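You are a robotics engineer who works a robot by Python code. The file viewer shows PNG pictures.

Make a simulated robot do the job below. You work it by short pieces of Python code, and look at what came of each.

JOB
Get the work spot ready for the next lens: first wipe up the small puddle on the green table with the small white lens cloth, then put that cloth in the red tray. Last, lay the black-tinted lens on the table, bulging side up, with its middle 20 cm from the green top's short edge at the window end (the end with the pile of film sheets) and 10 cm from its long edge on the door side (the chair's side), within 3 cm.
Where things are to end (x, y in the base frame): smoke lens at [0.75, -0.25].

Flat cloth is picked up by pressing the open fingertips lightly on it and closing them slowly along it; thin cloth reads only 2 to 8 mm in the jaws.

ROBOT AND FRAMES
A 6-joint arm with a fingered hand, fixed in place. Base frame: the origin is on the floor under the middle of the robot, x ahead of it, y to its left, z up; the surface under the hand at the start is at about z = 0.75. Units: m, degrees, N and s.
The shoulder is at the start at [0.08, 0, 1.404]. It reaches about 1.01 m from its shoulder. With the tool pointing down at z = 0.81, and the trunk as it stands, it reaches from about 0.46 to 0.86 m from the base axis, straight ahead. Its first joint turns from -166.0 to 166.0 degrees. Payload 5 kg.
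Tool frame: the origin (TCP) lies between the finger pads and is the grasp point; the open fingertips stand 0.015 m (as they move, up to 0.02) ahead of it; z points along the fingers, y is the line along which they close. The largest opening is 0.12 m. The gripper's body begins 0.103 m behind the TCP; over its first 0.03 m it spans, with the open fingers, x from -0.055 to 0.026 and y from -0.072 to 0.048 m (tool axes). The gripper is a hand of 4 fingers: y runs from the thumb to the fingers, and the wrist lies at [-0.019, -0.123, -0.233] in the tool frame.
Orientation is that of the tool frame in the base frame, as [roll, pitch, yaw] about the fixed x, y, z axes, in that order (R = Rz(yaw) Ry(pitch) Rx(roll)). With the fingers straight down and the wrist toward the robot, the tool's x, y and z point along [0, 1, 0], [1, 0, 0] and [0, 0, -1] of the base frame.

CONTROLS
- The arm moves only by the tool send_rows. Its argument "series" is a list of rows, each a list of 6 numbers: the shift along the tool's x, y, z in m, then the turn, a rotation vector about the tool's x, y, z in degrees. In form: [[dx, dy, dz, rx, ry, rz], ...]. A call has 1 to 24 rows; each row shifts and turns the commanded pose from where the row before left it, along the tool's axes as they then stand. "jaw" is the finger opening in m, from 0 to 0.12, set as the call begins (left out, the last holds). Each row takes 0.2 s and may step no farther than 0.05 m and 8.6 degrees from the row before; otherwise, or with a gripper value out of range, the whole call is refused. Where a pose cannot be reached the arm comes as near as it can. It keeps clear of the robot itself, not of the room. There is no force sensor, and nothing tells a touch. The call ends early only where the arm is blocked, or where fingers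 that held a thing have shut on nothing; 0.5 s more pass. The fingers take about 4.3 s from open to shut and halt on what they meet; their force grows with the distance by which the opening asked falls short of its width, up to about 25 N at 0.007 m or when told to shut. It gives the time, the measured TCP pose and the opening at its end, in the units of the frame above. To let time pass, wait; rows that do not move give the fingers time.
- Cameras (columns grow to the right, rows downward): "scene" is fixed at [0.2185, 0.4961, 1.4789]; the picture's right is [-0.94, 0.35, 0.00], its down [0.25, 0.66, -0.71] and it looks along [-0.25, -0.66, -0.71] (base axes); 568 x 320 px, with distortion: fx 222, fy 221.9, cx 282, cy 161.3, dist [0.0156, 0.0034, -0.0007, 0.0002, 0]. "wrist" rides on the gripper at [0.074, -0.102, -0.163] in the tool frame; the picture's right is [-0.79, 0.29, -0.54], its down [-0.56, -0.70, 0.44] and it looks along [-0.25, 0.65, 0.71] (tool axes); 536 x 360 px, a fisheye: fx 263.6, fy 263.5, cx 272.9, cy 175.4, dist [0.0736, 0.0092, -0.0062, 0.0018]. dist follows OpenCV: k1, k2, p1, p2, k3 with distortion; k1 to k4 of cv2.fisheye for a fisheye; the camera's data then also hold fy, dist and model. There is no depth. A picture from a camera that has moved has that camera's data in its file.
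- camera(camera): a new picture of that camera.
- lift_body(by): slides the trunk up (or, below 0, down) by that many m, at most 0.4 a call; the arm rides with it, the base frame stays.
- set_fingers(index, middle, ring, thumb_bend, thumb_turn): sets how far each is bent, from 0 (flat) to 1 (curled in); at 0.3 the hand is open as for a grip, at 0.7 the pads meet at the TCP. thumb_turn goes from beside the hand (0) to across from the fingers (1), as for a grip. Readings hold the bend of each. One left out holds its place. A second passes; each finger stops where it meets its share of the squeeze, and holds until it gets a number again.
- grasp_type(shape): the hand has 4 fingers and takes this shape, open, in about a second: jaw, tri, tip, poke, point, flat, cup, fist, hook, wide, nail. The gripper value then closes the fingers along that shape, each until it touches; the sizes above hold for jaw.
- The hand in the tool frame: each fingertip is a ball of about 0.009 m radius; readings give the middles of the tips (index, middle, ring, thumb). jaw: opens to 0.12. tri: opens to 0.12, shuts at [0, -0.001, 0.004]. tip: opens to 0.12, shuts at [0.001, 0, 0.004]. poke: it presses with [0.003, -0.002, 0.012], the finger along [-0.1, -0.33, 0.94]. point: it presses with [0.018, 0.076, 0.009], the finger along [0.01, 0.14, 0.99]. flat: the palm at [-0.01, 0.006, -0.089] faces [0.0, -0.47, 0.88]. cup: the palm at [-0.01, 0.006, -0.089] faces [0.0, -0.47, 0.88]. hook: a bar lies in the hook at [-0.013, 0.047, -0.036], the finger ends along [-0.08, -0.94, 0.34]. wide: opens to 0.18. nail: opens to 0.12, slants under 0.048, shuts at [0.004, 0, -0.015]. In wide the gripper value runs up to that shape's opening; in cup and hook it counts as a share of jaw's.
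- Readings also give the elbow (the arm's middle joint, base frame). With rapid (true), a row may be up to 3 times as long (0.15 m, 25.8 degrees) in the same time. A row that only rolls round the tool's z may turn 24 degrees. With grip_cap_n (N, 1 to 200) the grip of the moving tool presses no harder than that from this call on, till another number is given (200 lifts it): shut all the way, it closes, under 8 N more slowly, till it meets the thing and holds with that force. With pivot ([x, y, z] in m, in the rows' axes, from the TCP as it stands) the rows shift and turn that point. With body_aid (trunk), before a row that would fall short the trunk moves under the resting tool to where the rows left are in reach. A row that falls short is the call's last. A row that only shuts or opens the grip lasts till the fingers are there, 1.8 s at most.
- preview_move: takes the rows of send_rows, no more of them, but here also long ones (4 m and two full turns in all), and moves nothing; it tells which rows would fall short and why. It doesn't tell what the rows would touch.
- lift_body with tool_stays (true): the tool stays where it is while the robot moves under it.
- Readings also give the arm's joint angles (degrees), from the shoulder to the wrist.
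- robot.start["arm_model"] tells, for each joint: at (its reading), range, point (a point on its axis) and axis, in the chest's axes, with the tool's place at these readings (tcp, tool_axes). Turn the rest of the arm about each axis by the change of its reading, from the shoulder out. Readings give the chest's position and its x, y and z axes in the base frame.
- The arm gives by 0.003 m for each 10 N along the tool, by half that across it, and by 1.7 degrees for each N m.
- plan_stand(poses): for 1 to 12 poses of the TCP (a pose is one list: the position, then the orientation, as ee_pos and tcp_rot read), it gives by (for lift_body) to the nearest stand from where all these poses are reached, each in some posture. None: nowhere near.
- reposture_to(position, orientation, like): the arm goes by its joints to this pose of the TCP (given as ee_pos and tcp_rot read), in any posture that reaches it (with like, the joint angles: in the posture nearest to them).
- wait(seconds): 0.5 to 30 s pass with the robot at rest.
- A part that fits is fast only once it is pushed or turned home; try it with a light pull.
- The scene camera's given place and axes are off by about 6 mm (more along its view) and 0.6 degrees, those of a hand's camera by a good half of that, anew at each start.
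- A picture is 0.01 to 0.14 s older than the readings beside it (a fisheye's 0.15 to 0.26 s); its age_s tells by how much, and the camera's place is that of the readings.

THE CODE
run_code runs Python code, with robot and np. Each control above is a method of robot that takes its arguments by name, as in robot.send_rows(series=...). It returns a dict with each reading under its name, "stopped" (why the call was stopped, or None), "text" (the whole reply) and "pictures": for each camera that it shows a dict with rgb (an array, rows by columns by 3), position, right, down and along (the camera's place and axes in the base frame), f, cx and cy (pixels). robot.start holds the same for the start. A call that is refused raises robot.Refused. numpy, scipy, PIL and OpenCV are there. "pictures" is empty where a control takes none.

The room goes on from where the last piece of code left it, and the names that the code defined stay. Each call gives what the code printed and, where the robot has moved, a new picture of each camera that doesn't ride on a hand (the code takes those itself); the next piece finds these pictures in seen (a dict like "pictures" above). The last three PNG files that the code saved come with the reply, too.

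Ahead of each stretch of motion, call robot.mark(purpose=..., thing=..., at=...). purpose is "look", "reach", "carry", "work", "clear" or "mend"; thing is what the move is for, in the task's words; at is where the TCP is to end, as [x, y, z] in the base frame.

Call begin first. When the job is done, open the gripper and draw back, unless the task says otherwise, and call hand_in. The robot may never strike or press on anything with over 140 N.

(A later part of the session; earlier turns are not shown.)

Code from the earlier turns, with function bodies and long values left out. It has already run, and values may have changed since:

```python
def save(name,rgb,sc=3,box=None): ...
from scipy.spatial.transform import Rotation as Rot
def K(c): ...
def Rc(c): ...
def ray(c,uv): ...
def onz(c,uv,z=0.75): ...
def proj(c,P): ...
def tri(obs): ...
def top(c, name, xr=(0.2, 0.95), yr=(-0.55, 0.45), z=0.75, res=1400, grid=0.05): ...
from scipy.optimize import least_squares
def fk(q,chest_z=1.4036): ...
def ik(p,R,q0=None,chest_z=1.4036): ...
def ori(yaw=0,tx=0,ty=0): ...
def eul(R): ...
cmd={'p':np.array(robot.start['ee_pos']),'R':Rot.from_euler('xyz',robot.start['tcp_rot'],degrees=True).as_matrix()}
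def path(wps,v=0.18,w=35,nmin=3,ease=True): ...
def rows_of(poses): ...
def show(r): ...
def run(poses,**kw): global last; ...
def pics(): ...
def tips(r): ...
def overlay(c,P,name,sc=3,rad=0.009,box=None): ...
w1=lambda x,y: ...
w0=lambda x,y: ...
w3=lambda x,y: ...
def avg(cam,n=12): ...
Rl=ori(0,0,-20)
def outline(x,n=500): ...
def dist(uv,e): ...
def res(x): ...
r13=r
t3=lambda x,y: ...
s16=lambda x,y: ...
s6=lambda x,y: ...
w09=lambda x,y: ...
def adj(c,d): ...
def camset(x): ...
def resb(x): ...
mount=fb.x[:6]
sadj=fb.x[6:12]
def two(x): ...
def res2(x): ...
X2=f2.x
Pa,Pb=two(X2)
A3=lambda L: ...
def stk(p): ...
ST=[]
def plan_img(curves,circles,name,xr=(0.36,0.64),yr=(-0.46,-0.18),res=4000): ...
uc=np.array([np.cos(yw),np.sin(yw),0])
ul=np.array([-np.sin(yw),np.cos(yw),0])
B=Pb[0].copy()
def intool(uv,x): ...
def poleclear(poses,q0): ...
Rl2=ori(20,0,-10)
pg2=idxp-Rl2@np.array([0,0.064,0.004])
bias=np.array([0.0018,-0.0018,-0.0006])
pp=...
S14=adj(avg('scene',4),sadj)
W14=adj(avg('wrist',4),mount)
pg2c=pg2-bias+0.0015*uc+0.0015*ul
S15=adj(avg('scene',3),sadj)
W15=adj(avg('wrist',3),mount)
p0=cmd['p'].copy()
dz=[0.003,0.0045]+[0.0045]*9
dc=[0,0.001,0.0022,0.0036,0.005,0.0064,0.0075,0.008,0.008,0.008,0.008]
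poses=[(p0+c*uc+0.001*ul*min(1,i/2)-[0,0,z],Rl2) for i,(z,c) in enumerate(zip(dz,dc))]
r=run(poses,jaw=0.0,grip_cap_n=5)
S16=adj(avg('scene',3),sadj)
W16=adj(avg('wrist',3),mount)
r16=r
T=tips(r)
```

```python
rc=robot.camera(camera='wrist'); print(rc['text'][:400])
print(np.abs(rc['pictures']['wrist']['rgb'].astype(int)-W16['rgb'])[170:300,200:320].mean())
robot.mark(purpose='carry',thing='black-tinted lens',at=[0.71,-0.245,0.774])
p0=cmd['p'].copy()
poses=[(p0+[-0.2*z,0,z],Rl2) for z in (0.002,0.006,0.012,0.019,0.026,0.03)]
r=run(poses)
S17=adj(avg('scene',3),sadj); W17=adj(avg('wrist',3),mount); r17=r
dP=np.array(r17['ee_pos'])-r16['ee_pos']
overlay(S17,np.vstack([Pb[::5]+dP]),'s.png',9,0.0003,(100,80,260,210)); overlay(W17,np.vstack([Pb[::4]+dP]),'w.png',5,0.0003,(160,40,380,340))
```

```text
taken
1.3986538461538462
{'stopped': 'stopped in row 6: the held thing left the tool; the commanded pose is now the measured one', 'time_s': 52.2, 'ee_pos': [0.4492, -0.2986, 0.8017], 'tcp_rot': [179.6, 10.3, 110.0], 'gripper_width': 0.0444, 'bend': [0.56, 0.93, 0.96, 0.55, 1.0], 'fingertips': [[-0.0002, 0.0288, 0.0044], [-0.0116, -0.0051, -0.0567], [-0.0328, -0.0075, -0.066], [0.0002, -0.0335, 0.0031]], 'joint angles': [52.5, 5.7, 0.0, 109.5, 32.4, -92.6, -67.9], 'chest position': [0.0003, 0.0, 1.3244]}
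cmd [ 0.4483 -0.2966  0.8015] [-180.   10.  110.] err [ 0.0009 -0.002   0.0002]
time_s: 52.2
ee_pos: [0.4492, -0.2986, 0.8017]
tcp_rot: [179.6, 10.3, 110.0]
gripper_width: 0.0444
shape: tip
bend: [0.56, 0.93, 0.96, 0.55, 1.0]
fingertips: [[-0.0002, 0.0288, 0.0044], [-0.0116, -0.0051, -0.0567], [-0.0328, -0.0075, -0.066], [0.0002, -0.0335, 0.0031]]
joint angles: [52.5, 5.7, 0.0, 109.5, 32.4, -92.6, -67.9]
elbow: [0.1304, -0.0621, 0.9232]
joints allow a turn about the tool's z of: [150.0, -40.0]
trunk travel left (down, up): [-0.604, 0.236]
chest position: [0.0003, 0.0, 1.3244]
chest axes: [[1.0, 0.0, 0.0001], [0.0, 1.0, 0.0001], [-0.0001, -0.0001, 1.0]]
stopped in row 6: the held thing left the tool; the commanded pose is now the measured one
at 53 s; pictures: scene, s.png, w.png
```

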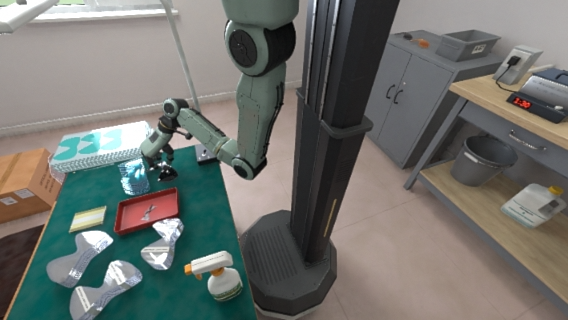

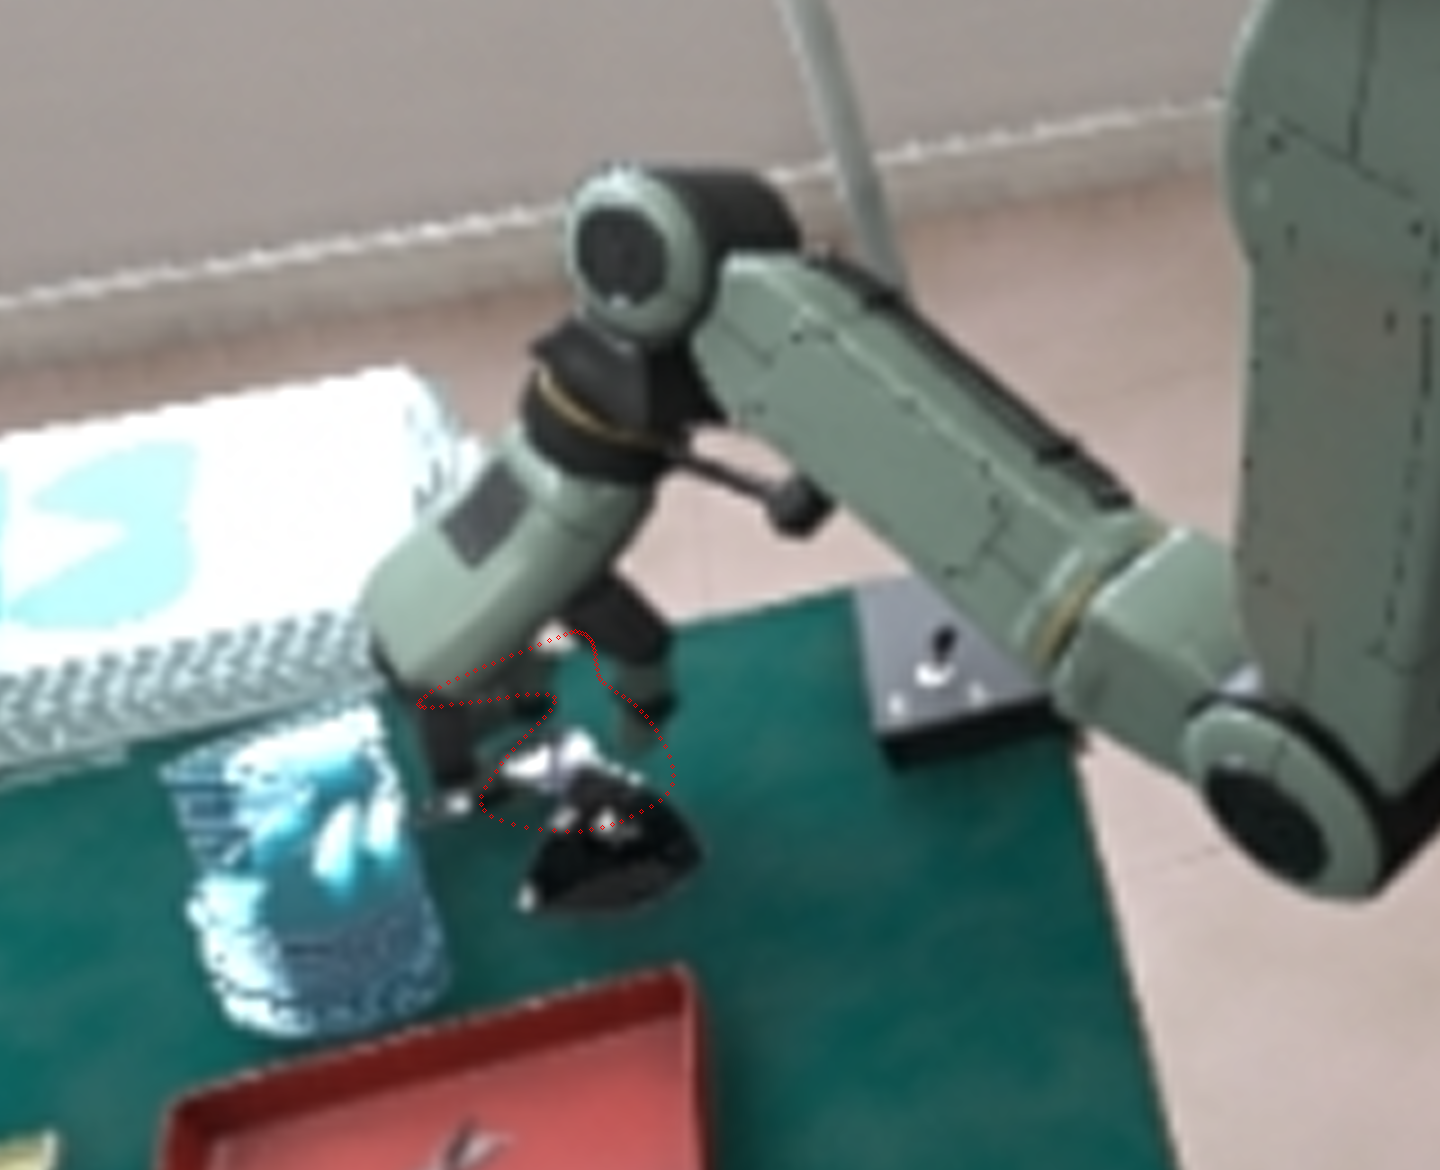

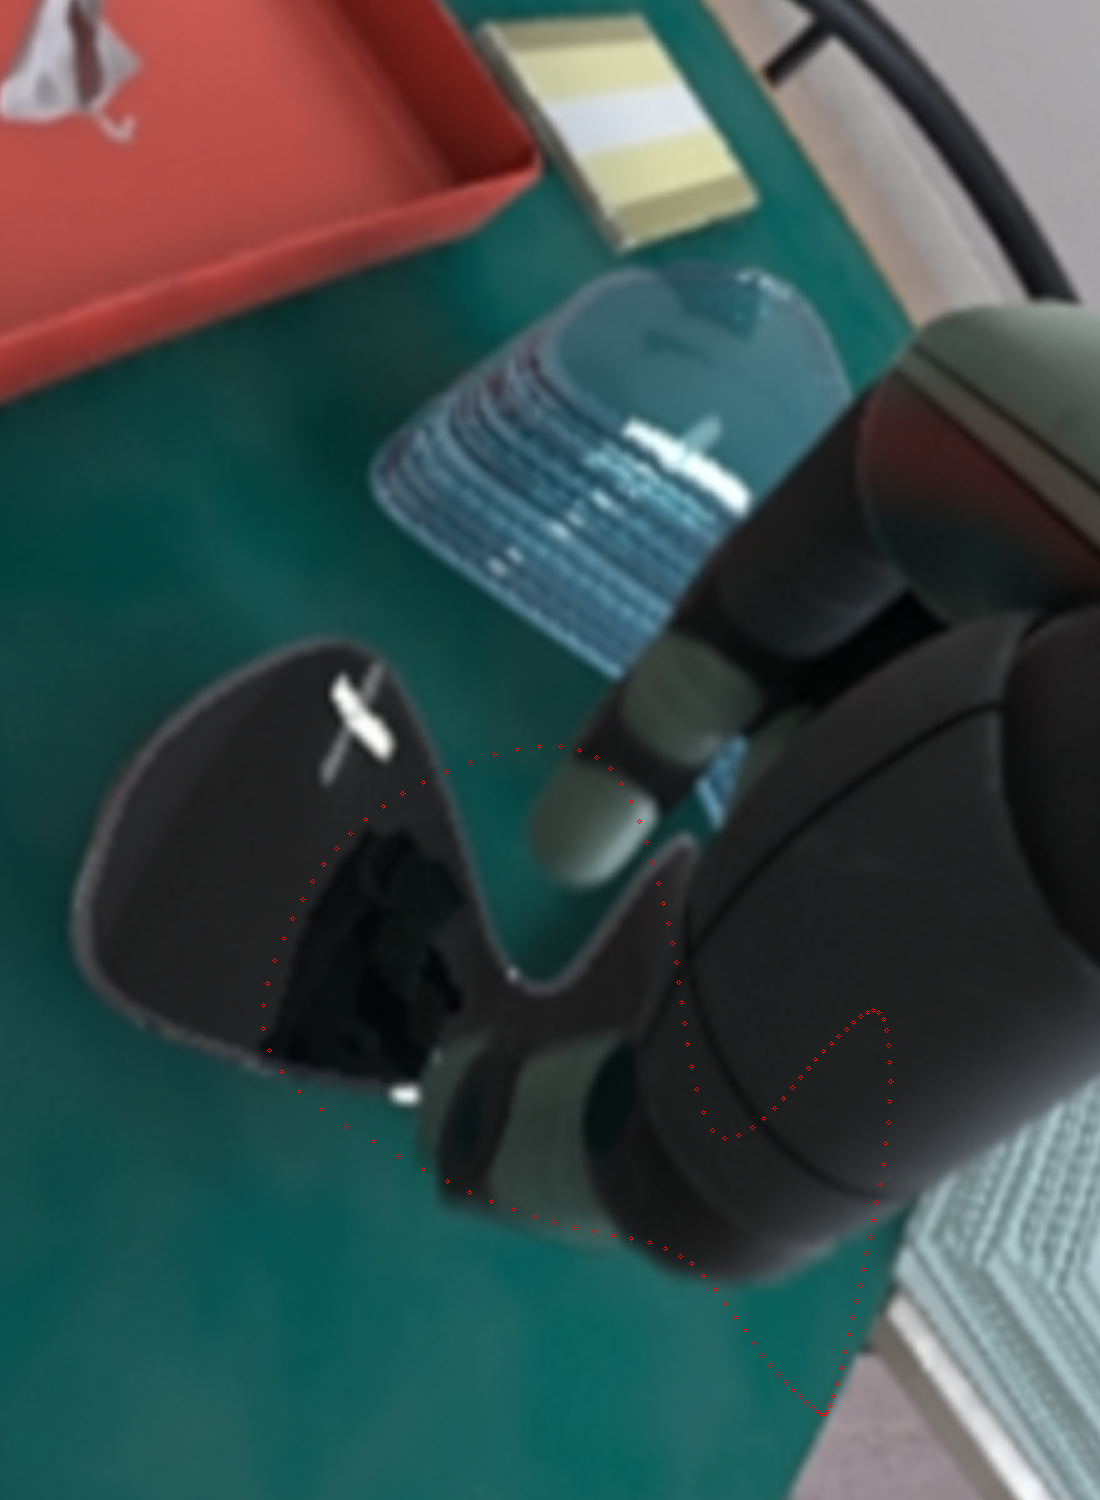

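```python
pv=robot.preview_move(series=[[0]*6]); print(pv['text']); print({k:v for k,v in pv.items() if k not in('text','pictures')})
S18=adj(avg('scene',6),sadj); W18=adj(avg('wrist',4),mount)
print(W18['position'],W17['position'])
save('w.png',W18['rgb'],8,(160,150,330,320)); save('s.png',S18['rgb'],16,(125,140,200,195)); save('w16.png',W16['rgb'],9,(200,160,350,330))
```

```text
every row is in reach
fingertips at the last pose, as now bent (base frame): [[0.46, -0.294, 0.796], [0.446, -0.301, 0.858], [0.449, -0.321, 0.871], [0.439, -0.303, 0.797]]
{'stopped': None, 'every row is in reach': '', 'fingertips at the last pose, as now bent (base frame)': [[0.46, -0.294, 0.796], [0.446, -0.301, 0.858], [0.449, -0.321, 0.871], [0.439, -0.303, 0.797]]}
[ 0.3207 -0.2384  0.9471] [ 0.3207 -0.2384  0.9472]
at 54 s; pictures: scene, w.png, s.png, w16.png
```

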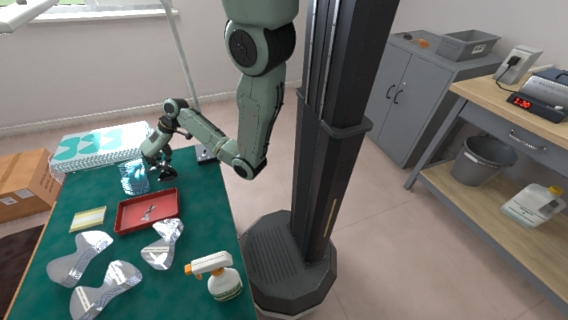

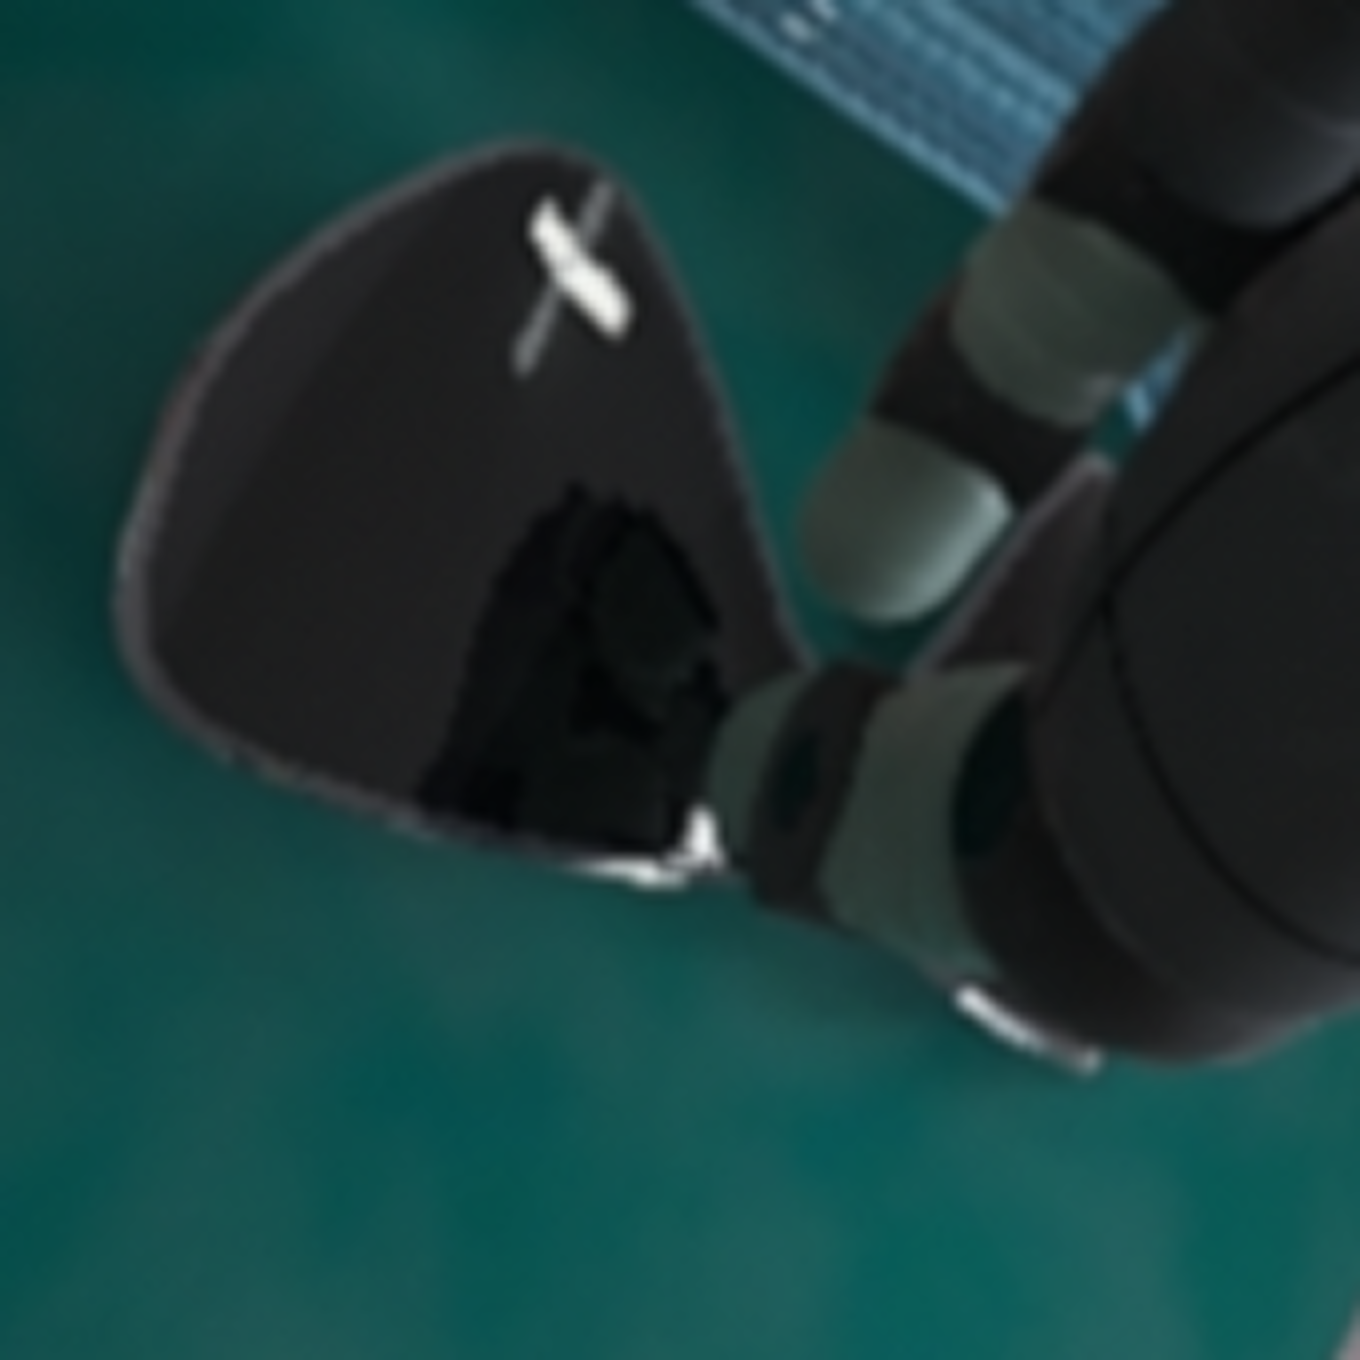

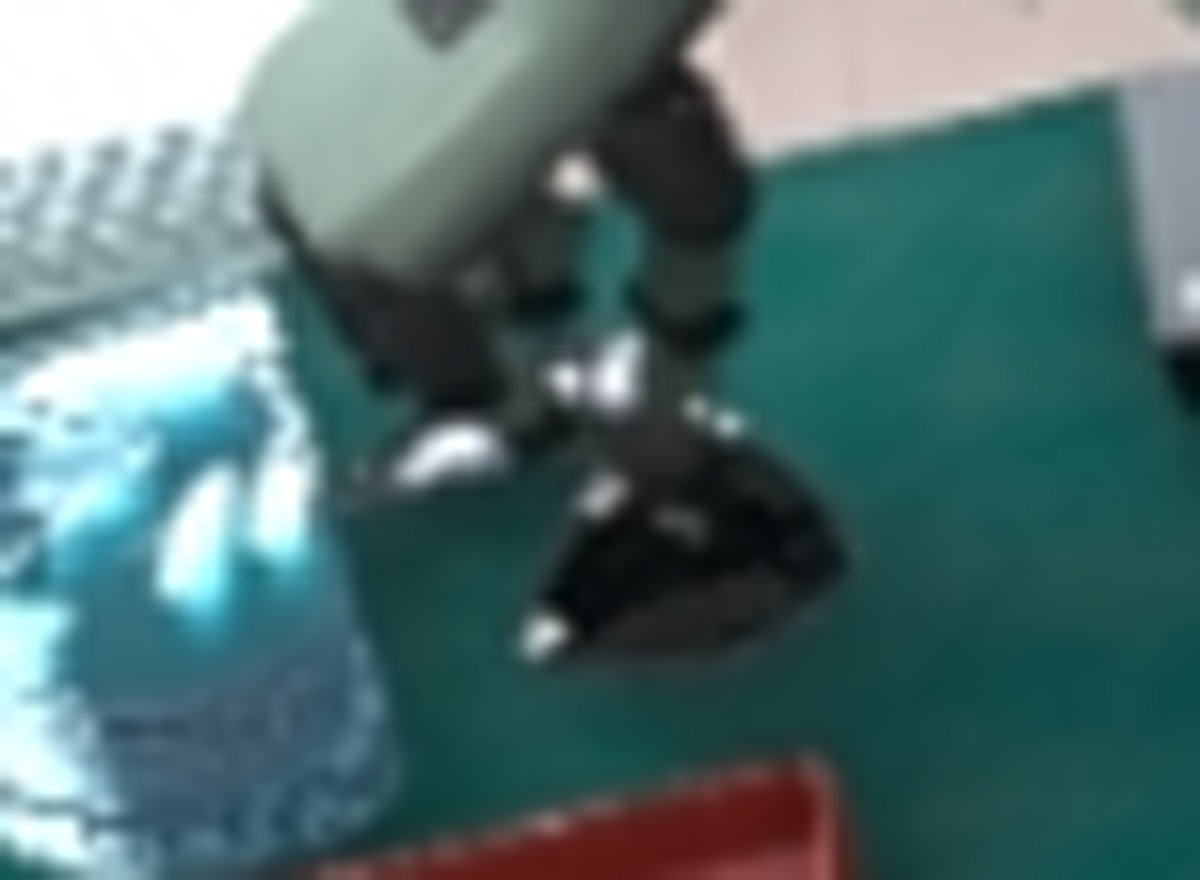

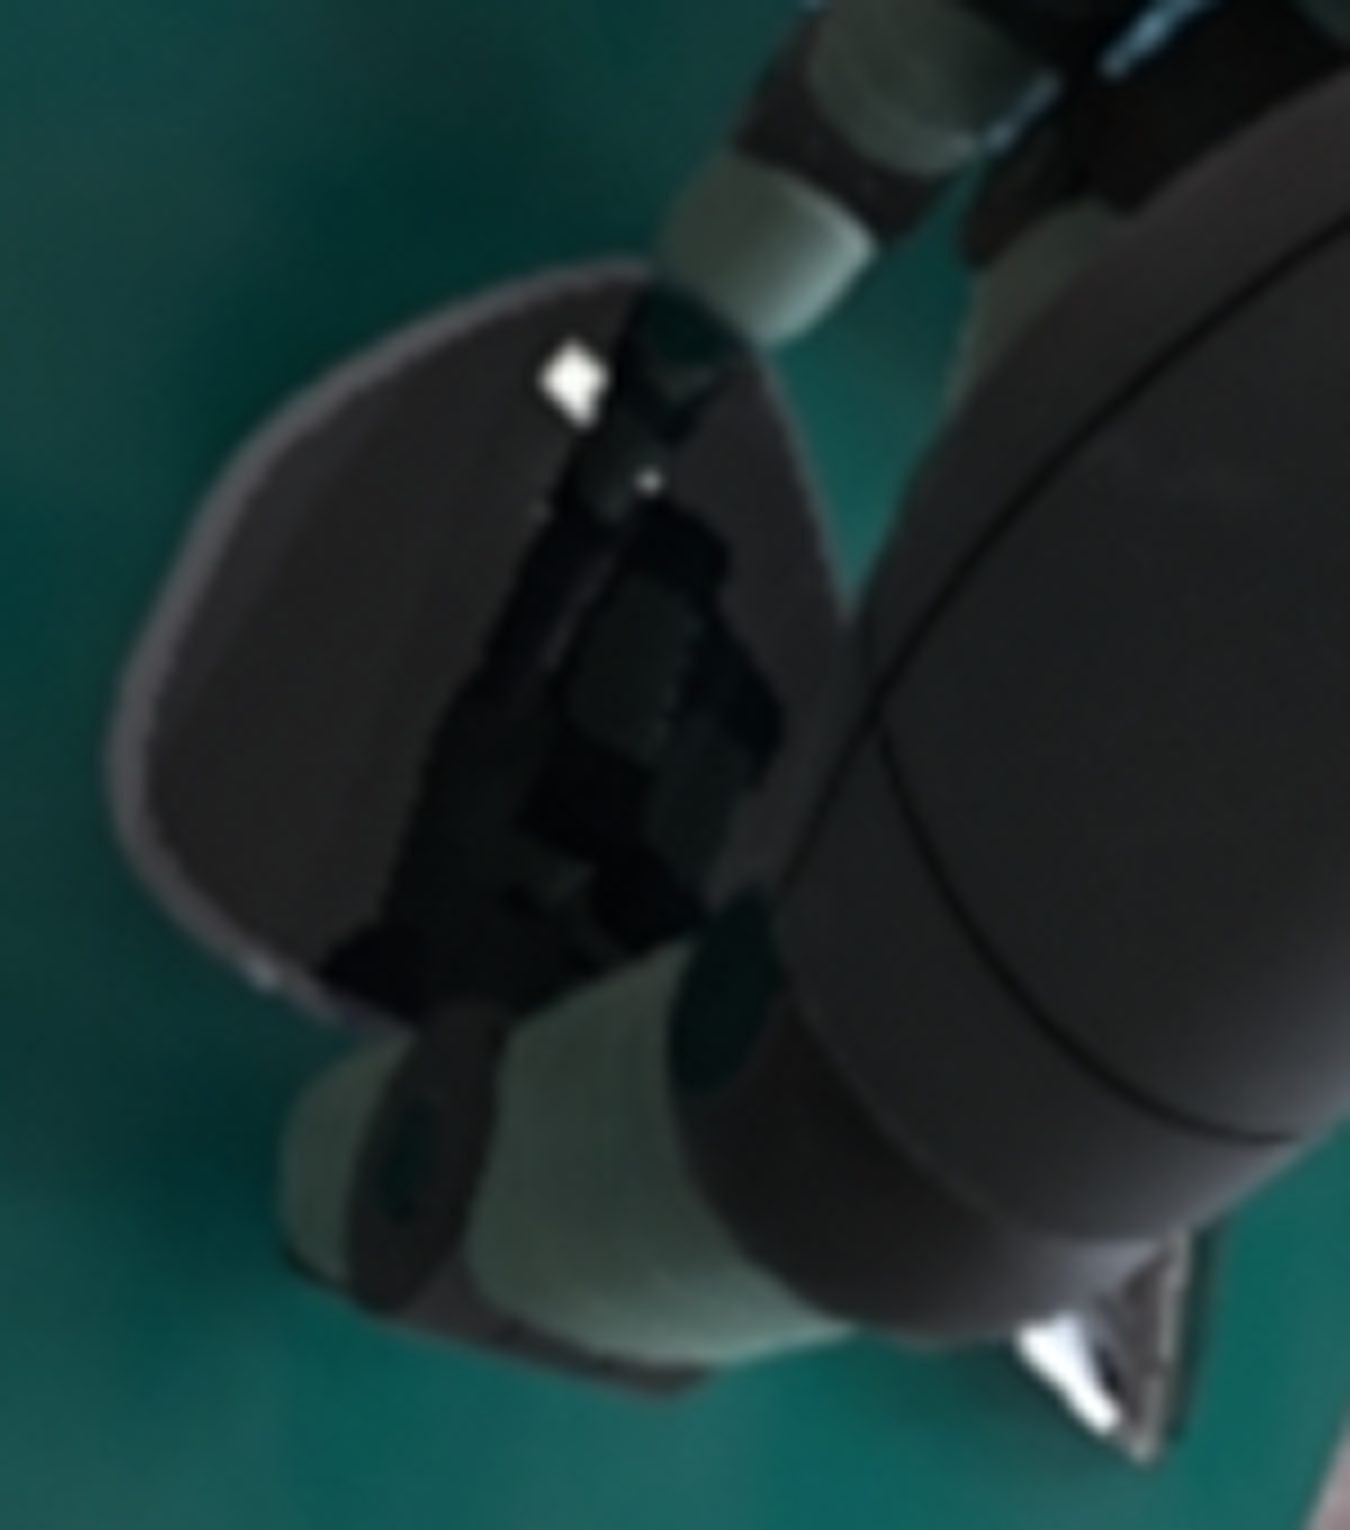

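```python
e18=np.array([(112,600),(125,510),(165,400),(230,305),(330,220),(440,162),(530,135),(590,152),(635,200),(690,320),(745,470),(790,625),(135,685),(200,748),(290,795),(420,838),(560,872),(670,888),(740,880),(900,955),(980,1020),(1085,1072),(920,655),(980,565),(1060,480),(1095,452)])/8+[160-.5,150-.5]
e17=np.array([(505,965),(540,985),(580,968),(620,915)])/5+[160-.5,40-.5]
eS3=np.array([(520,650),(600,668),(700,665),(800,625),(852,565),(815,490),(750,425),(560,530),(400,490),(480,480)])/16+[125-.5,140-.5]
y0=X2[:29].copy(); y0[:3]=0; PL=outline(y0)[0]-[0,0,0.75]   # lens frame: x=c, y=l
def lens(p): return PL@Rot.from_euler('xyz',p[3:6]).as_matrix().T+p[:3]
def fitl(VV,p0,sz=0.001,sr=0.01):
    f=least_squares(lambda p:np.concatenate([dist(proj(c,lens(p)),e)/s for c,e,s in VV]+[[(p[2]-p0[2])/sz,p[3]/sr,p[4]/sr]]),p0,x_scale=0.001,loss='soft_l1'); print(f.cost,f.x,np.degrees(f.x[3:])); return f.x
p3=fitl([(W18,e18,0.6),(W17,e17,0.6),(S18,eS3,1.5)],np.array([0.43,-0.31,0.75,0,0,0.55])); Pc=lens(p3); print(Pc[0],Pc[250])
e16=np.array([(105,770),(130,650),(185,520),(260,420),(380,340),(500,285),(620,257),(765,365),(810,470),(850,600),(125,880),(200,960),(300,1015),(1030,1365),(1100,1440),(1145,1462),(1185,1330)])/9+[200-.5,160-.5]
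p16=fitl([(W16,e16,0.6)],np.array([0.44,-0.349,0.75,0,0,0.36]),0.003,0.05)
print((tips(r16)[[0,3]]-p16[:3])@Rot.from_euler('xyz',p16[3:6]).as_matrix(), PL[PL[:,0].argmax()])
yw=p3[5]; uc=np.array([np.cos(yw),np.sin(yw),0]); ul=np.array([-np.sin(yw),np.cos(yw),0]); B=Pc[0].copy()
plan_img([(Pb,(200,200,200)),(Pc,(0,0,0)),(ST[0],(0,0,255)),(ST[1],(0,180,255))],[(B+0.086*uc,0.009,(255,0,0)),(B-0.03*uc,0.012,(255,0,0))],'p.png')
overlay(W18,Pc[::4],'w.png',6,0.0003,(160,150,330,320))
```

```text
14.726608149124878 [ 0.4443 -0.3205  0.7517 -0.0005 -0.0031  0.5686] [-0.0282 -0.1772 32.5769]
[ 0.4442 -0.3205  0.7741] [ 0.4627 -0.3091  0.7751]
3.433276354642869 [ 0.4374 -0.3481  0.7521  0.005   0.0034  0.3835] [ 0.285   0.1962 21.9754]
[[ 0.0792  0.0372  0.0161]
 [-0.0134  0.0404  0.0163]] [0.0725 0.0444 0.0174]
at 54 s; pictures: p.png, w.png
```

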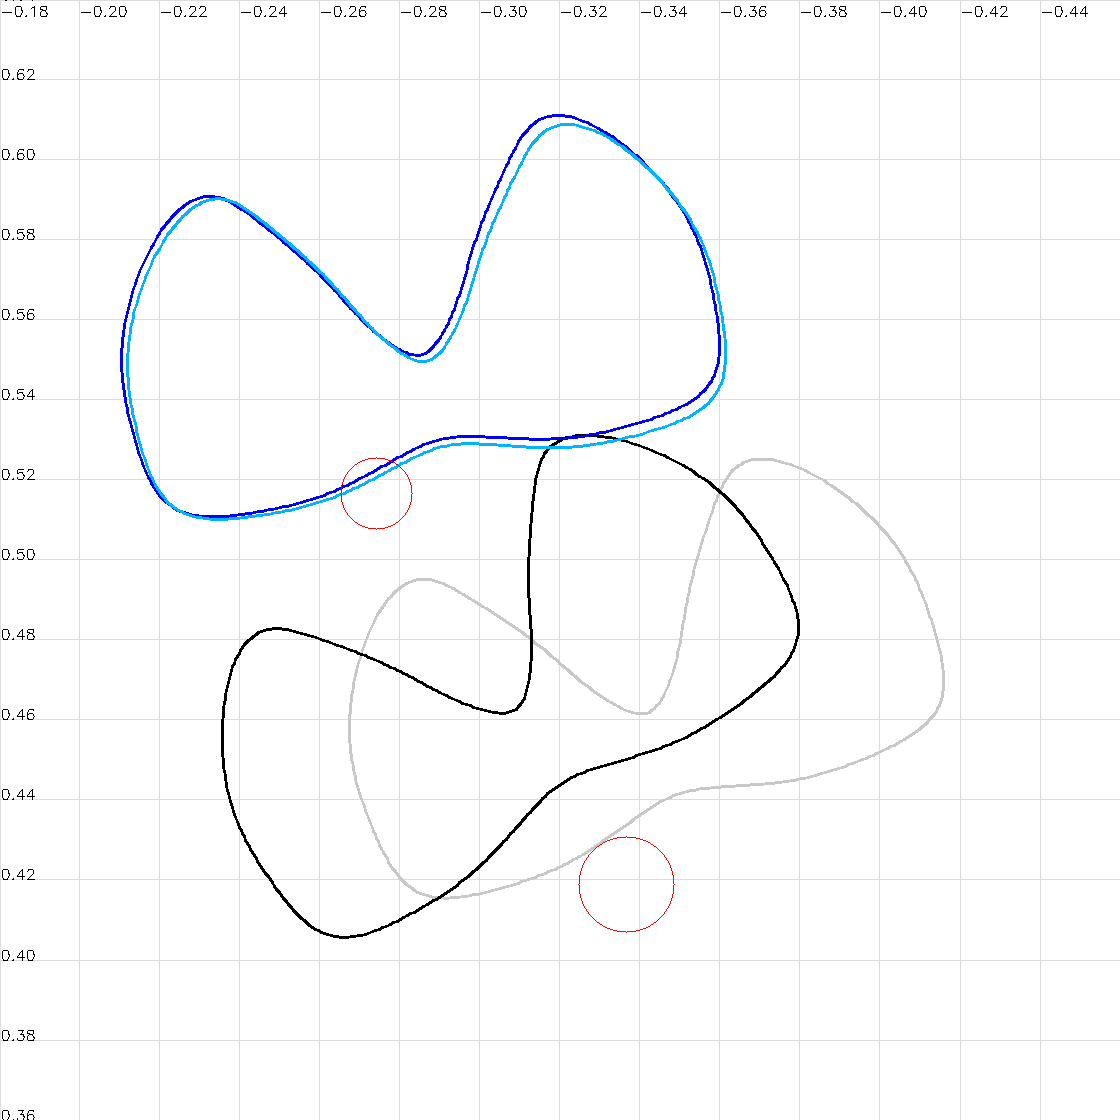

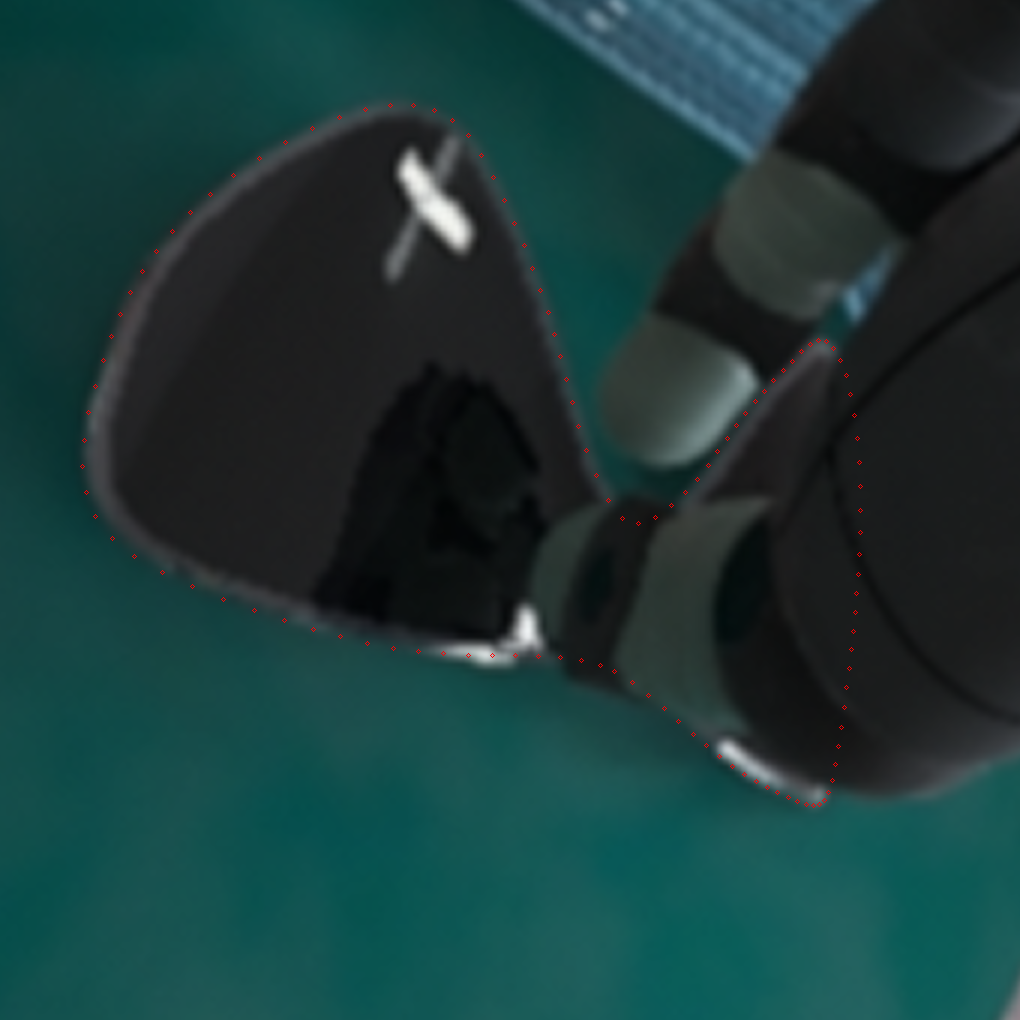

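```python
cmd['p']=np.array(r17['ee_pos']); cmd['R']=Rot.from_euler('xyz',r17['tcp_rot'],degrees=True).as_matrix()
Rl3=ori(32.6,0,-10)
pg3=B+0.0185*uc; pg3[2]=0.772; pg3=pg3-Rl3@np.array([0,0,0.0045]); print(pg3)
robot.mark(purpose='mend',thing='black-tinted lens',at=[float(v) for v in pg3])
poses=path([(pg3+[0,0,0.021],Rl3)],v=0.02,w=7.5)
poses+=[(pg3+[0,0,z],Rl3) for z in (0.018,0.015,0.012,0.010,0.0085)]
print(len(poses),poleclear(poses,r17['joint angles']))
r=run(poses,jaw=0.069)
S19=adj(avg('scene',3),sadj); W19=adj(avg('wrist',3),mount); r19=r
T=tips(r); print(T,(T[[0,3]]-B)@np.c_[ul,uc])
overlay(S19,np.vstack([Pc[::5]]),'s.png',9,0.0003,(100,80,260,210)); overlay(W19,np.vstack([Pc[::4]]),'w.png',7,0.0003,(160,120,350,320))
```

```text
[ 0.4594 -0.3099  0.7764]
16 ([0.09, 0.089, 0.088, 0.087, 0.087, 0.086, 0.085, 0.085, 0.084, 0.084, 0.084, 0.084, 0.084, 0.084, 0.084, 0.084], array([ 54.,  11.,   0., 100.,  37., -97., -80.]))
{'stopped': None, 'time_s': 57.3, 'ee_pos': [0.4596, -0.3106, 0.7834], 'tcp_rot': [180.0, 10.0, 122.5], 'gripper_width': 0.0664, 'bend': [0.47, 0.93, 0.95, 0.48, 1.0], 'fingertips': [[0.0002, 0.0433, 0.0047], [-0.0106, -0.004, -0.055], [-0.0326, -0.0075, -0.0649], [-0.0001, -0.0445, 0.0036]], 'joint angles': [53.6, 10.8, 0.0, 100.1, 36.4, -96.4, -80.4], 'chest position': [0.0004, 0.0, 1.3243]}
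cmd [ 0.4594 -0.3099  0.7849] [180.   10.  122.6] err [ 0.0002 -0.0007 -0.0015]
[[ 0.4965 -0.2879  0.7787]
 [ 0.4567 -0.3135  0.8394]
 [ 0.4645 -0.3322  0.853 ]
 [ 0.4225 -0.3351  0.7799]] [[-0.0006  0.0616]
 [-0.0006 -0.0262]]
at 57 s; pictures: scene, s.png, w.png
```

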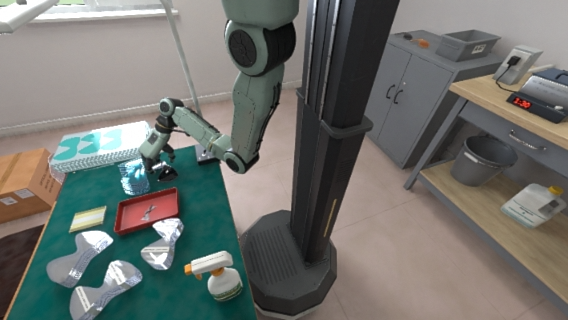

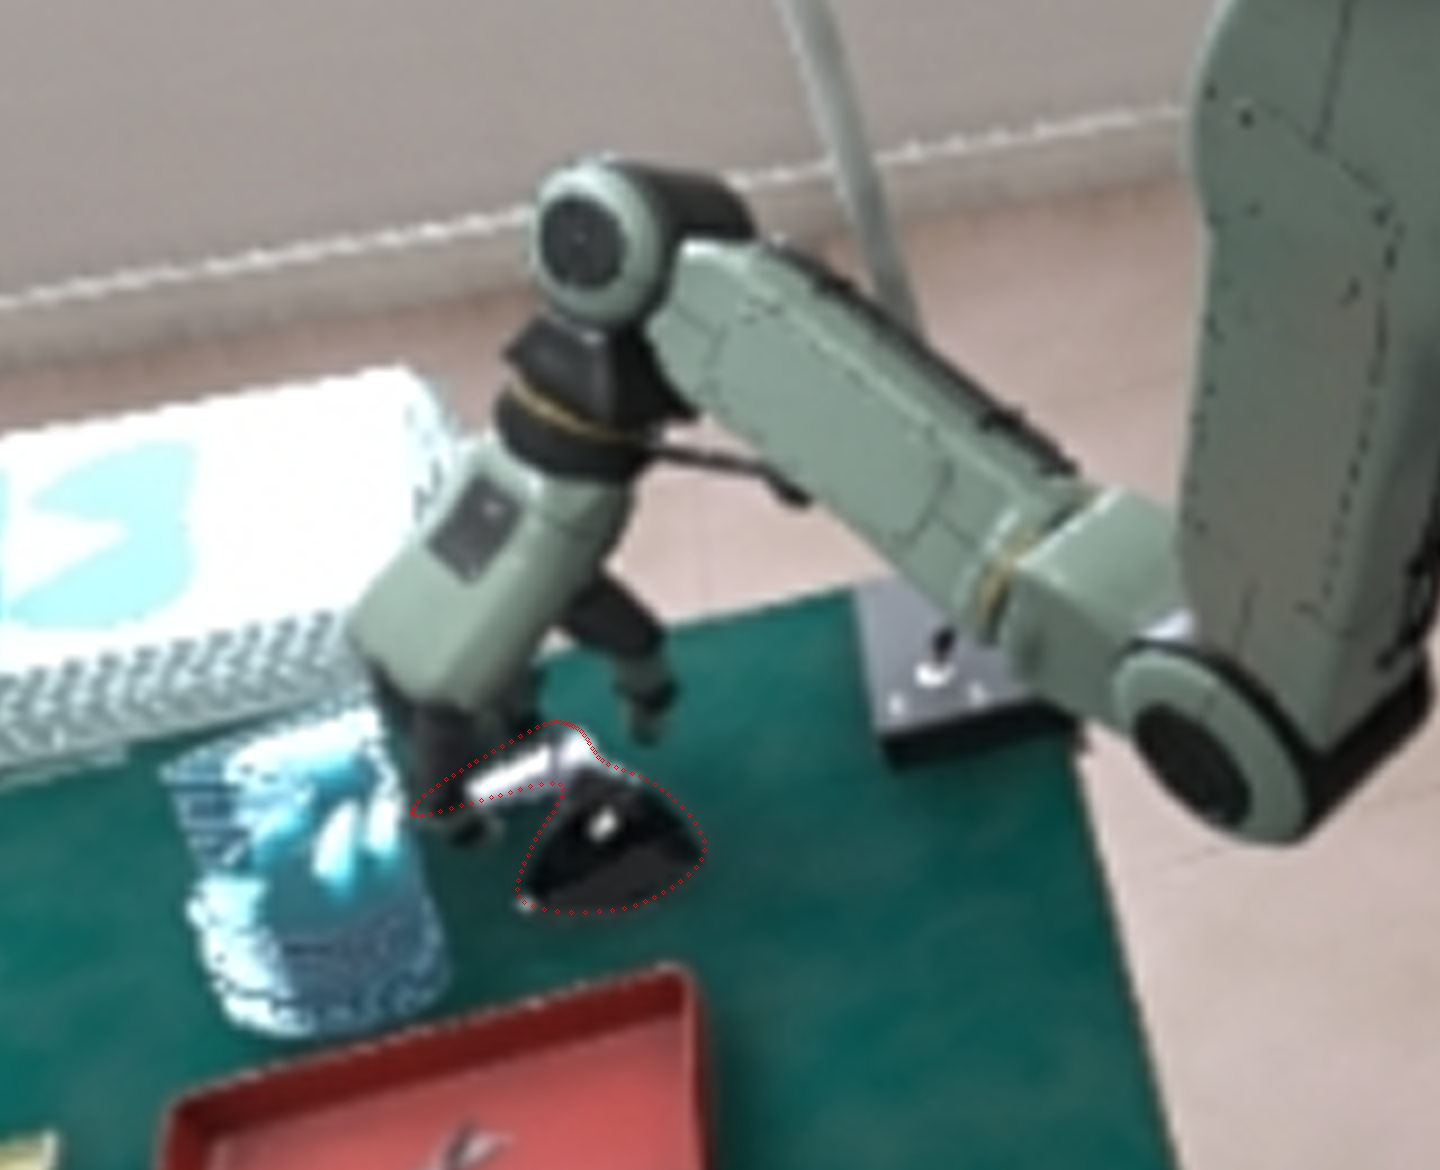

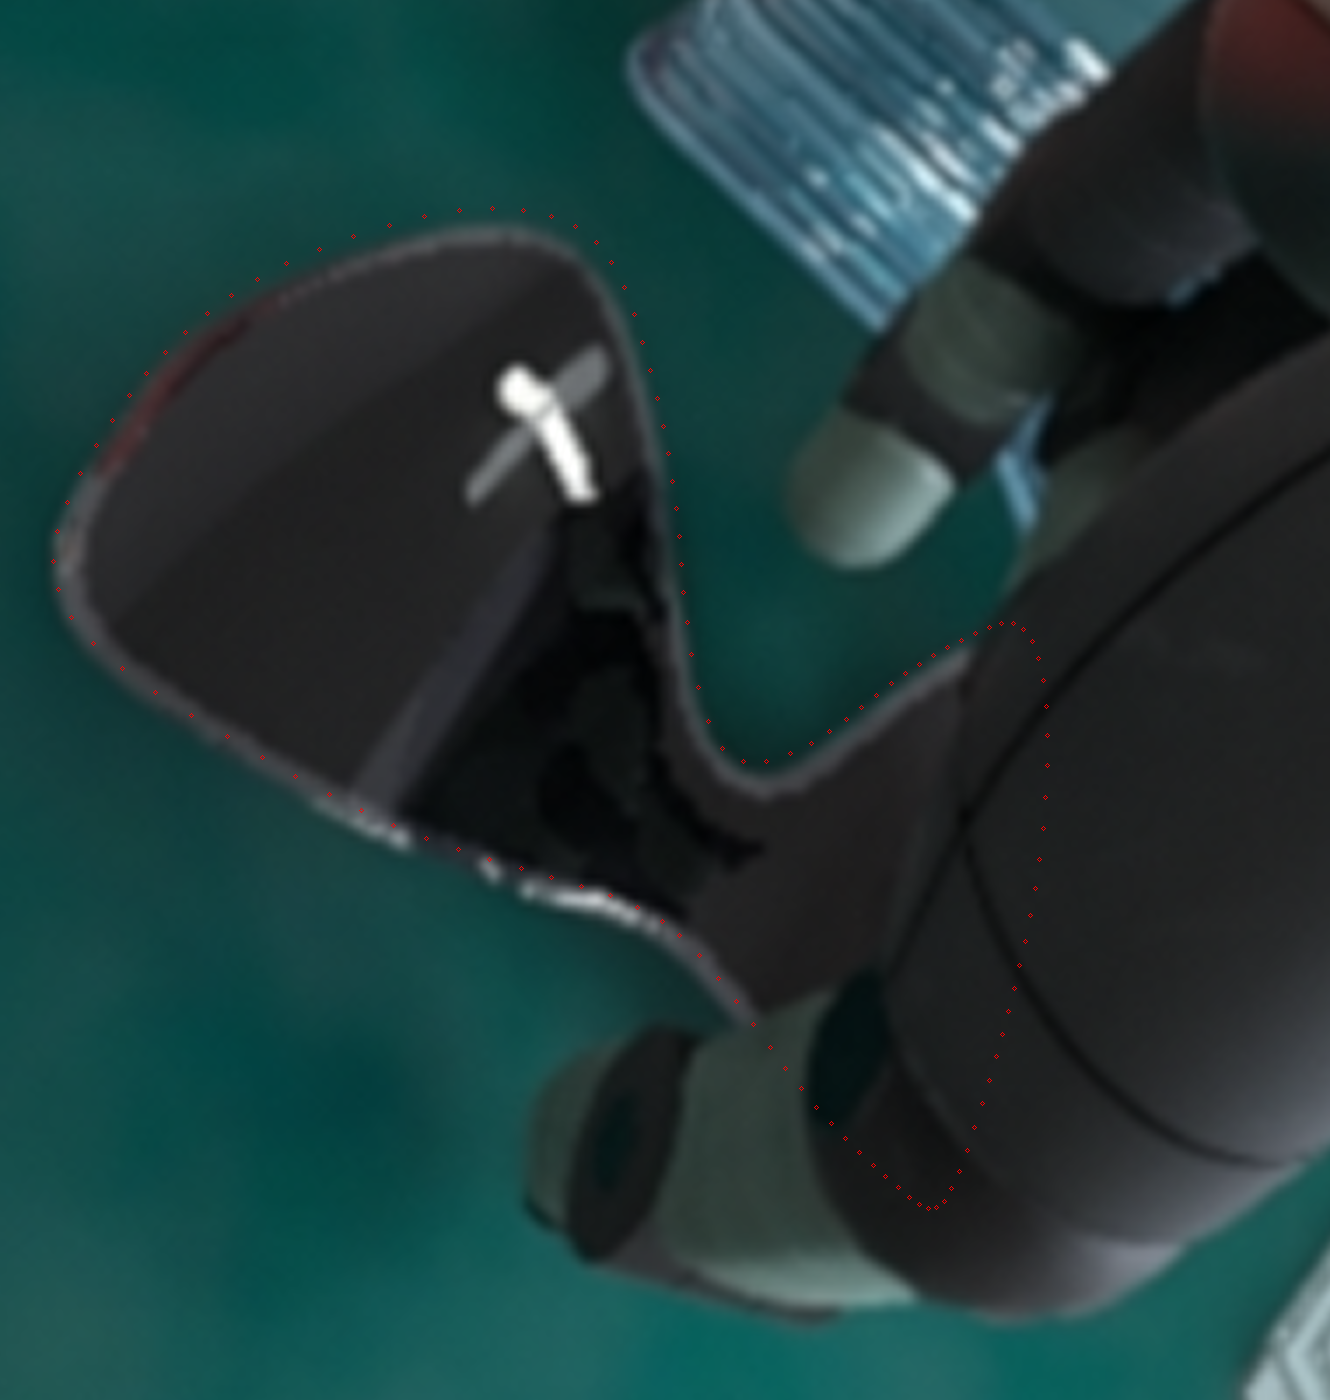

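```python
r=run([(pg3+[0,0,z],Rl3) for z in (0.0065,0.0045)])
S20=adj(avg('scene',3),sadj); W20=adj(avg('wrist',3),mount); r20=r
T=tips(r); print(T,(T[[0,3]]-B)@np.c_[ul,uc])
overlay(W20,np.vstack([Pc[::4]]),'w.png',7,0.0003,(160,120,350,320))
```

```text
{'stopped': None, 'time_s': 58.2, 'ee_pos': [0.4601, -0.3119, 0.7785], 'tcp_rot': [180.0, 10.0, 122.5], 'gripper_width': 0.0664, 'bend': [0.47, 0.93, 0.95, 0.48, 1.0], 'fingertips': [[0.0002, 0.0433, 0.0047], [-0.0106, -0.004, -0.055], [-0.0326, -0.0075, -0.0649], [-0.0001, -0.0445, 0.0036]], 'joint angles': [53.6, 10.7, 0.0, 99.4, 36.4, -95.8, -80.9], 'chest position': [0.0004, 0.0, 1.3243]}
cmd [ 0.4594 -0.3099  0.7809] [180.   10.  122.6] err [ 0.0007 -0.002  -0.0024]
[[ 0.497  -0.2892  0.7738]
 [ 0.4572 -0.3148  0.8345]
 [ 0.465  -0.3335  0.8481]
 [ 0.423  -0.3364  0.775 ]] [[-0.002   0.0613]
 [-0.002  -0.0265]]
at 58 s; pictures: scene, w.png
```

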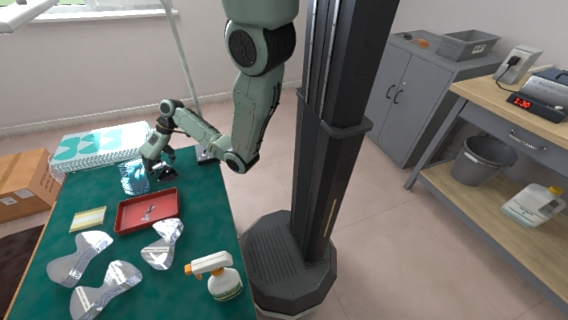

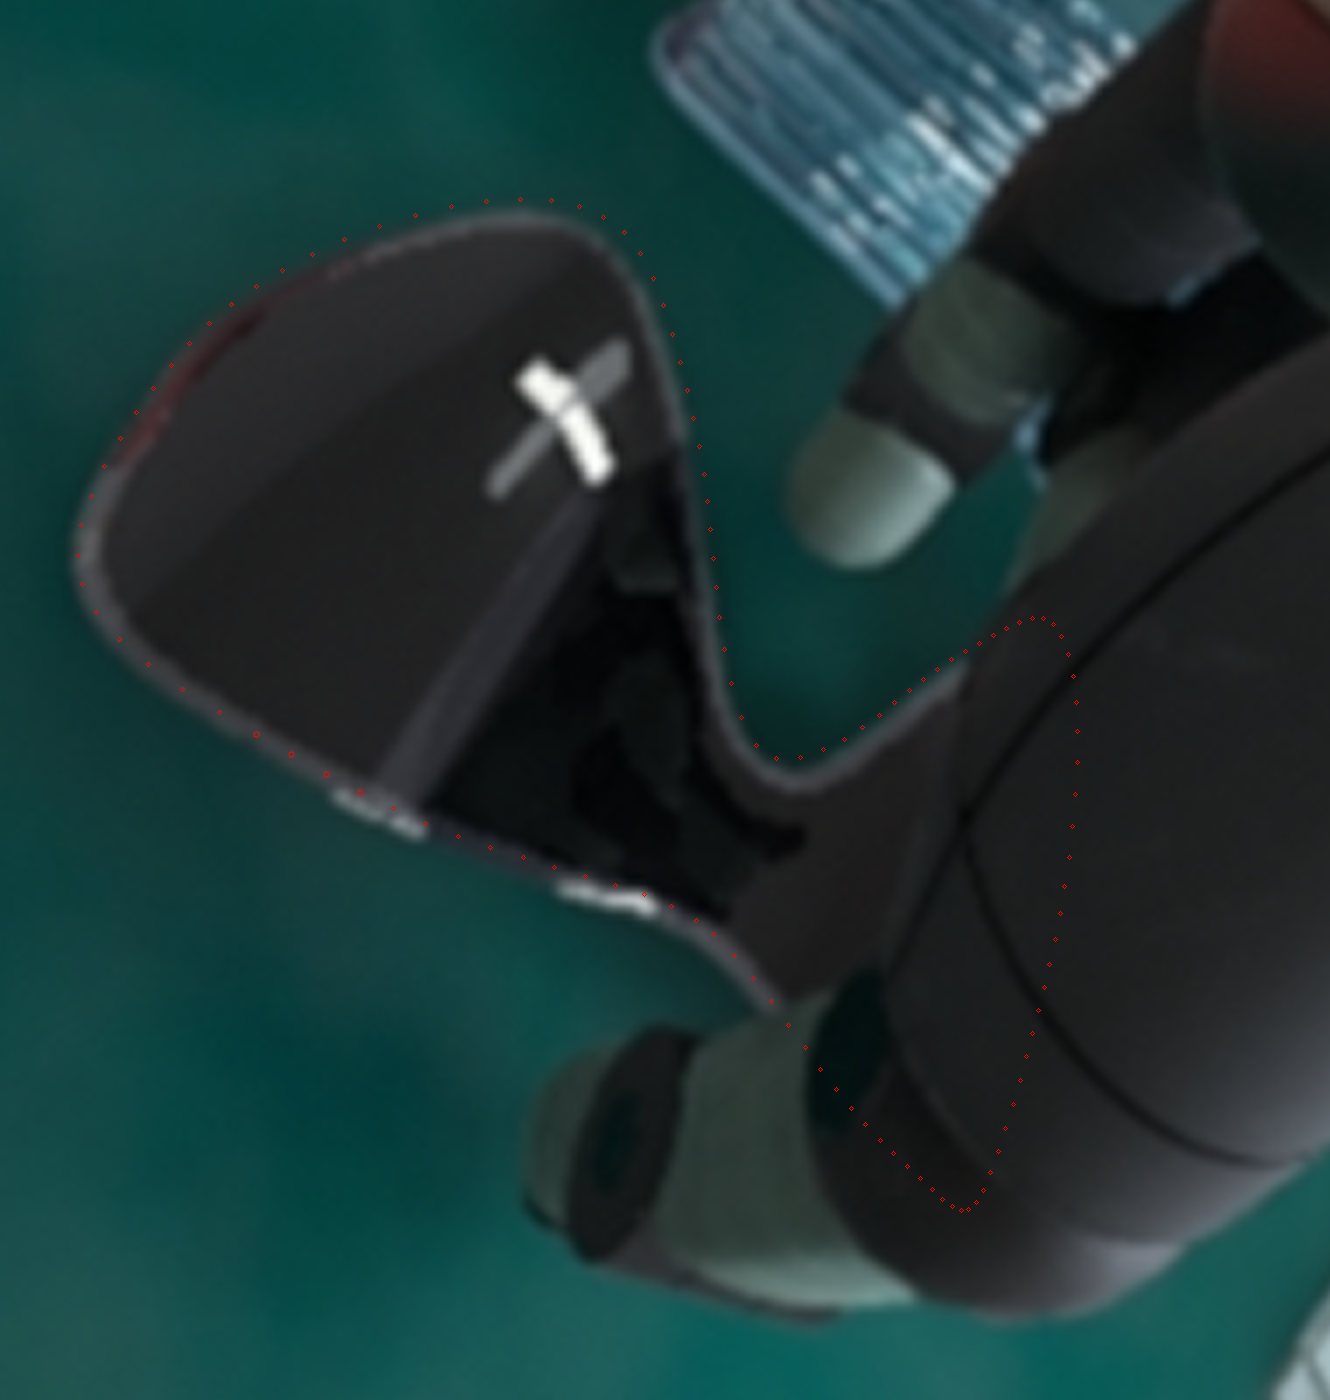

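```python
e20=np.array([(73,540),(100,470),(160,385),(240,310),(340,258),(440,222),(520,210),(590,225),(640,280),(675,380),(698,500),(715,630),(735,725),(790,770),(850,742),(930,685),(85,610),(135,670),(230,730),(340,798),(440,840),(550,885),(650,910),(720,952),(765,1000)])/7+[160-.5,120-.5]
p4=fitl([(W20,e20,0.6),(W18,e18,1.0),(S18,eS3,1.5)],p3.copy()*[1,1,0,0,0,1]+[0,0,0.7505,0,0,0]); Pc=lens(p4); print(Pc[0],Pc[250])
yw=p4[5]; uc=np.array([np.cos(yw),np.sin(yw),0]); ul=np.array([-np.sin(yw),np.cos(yw),0]); B=Pc[0].copy()
T=tips(r20); rel=(T[[0,3]].mean(0)-B); print(rel@ul,rel@uc,T[[0,3],2])
```

```text
17.448935846872413 [ 0.4445 -0.3213  0.7502 -0.0056 -0.0022  0.5704] [-0.3196 -0.1248 32.6796]
[ 0.4444 -0.3212  0.7727] [ 0.4629 -0.3098  0.7737]
-0.0013121354144764073 0.017690000900124656 [0.7738 0.775 ]
at 58 s; pictures: none, as the robot has not moved
```

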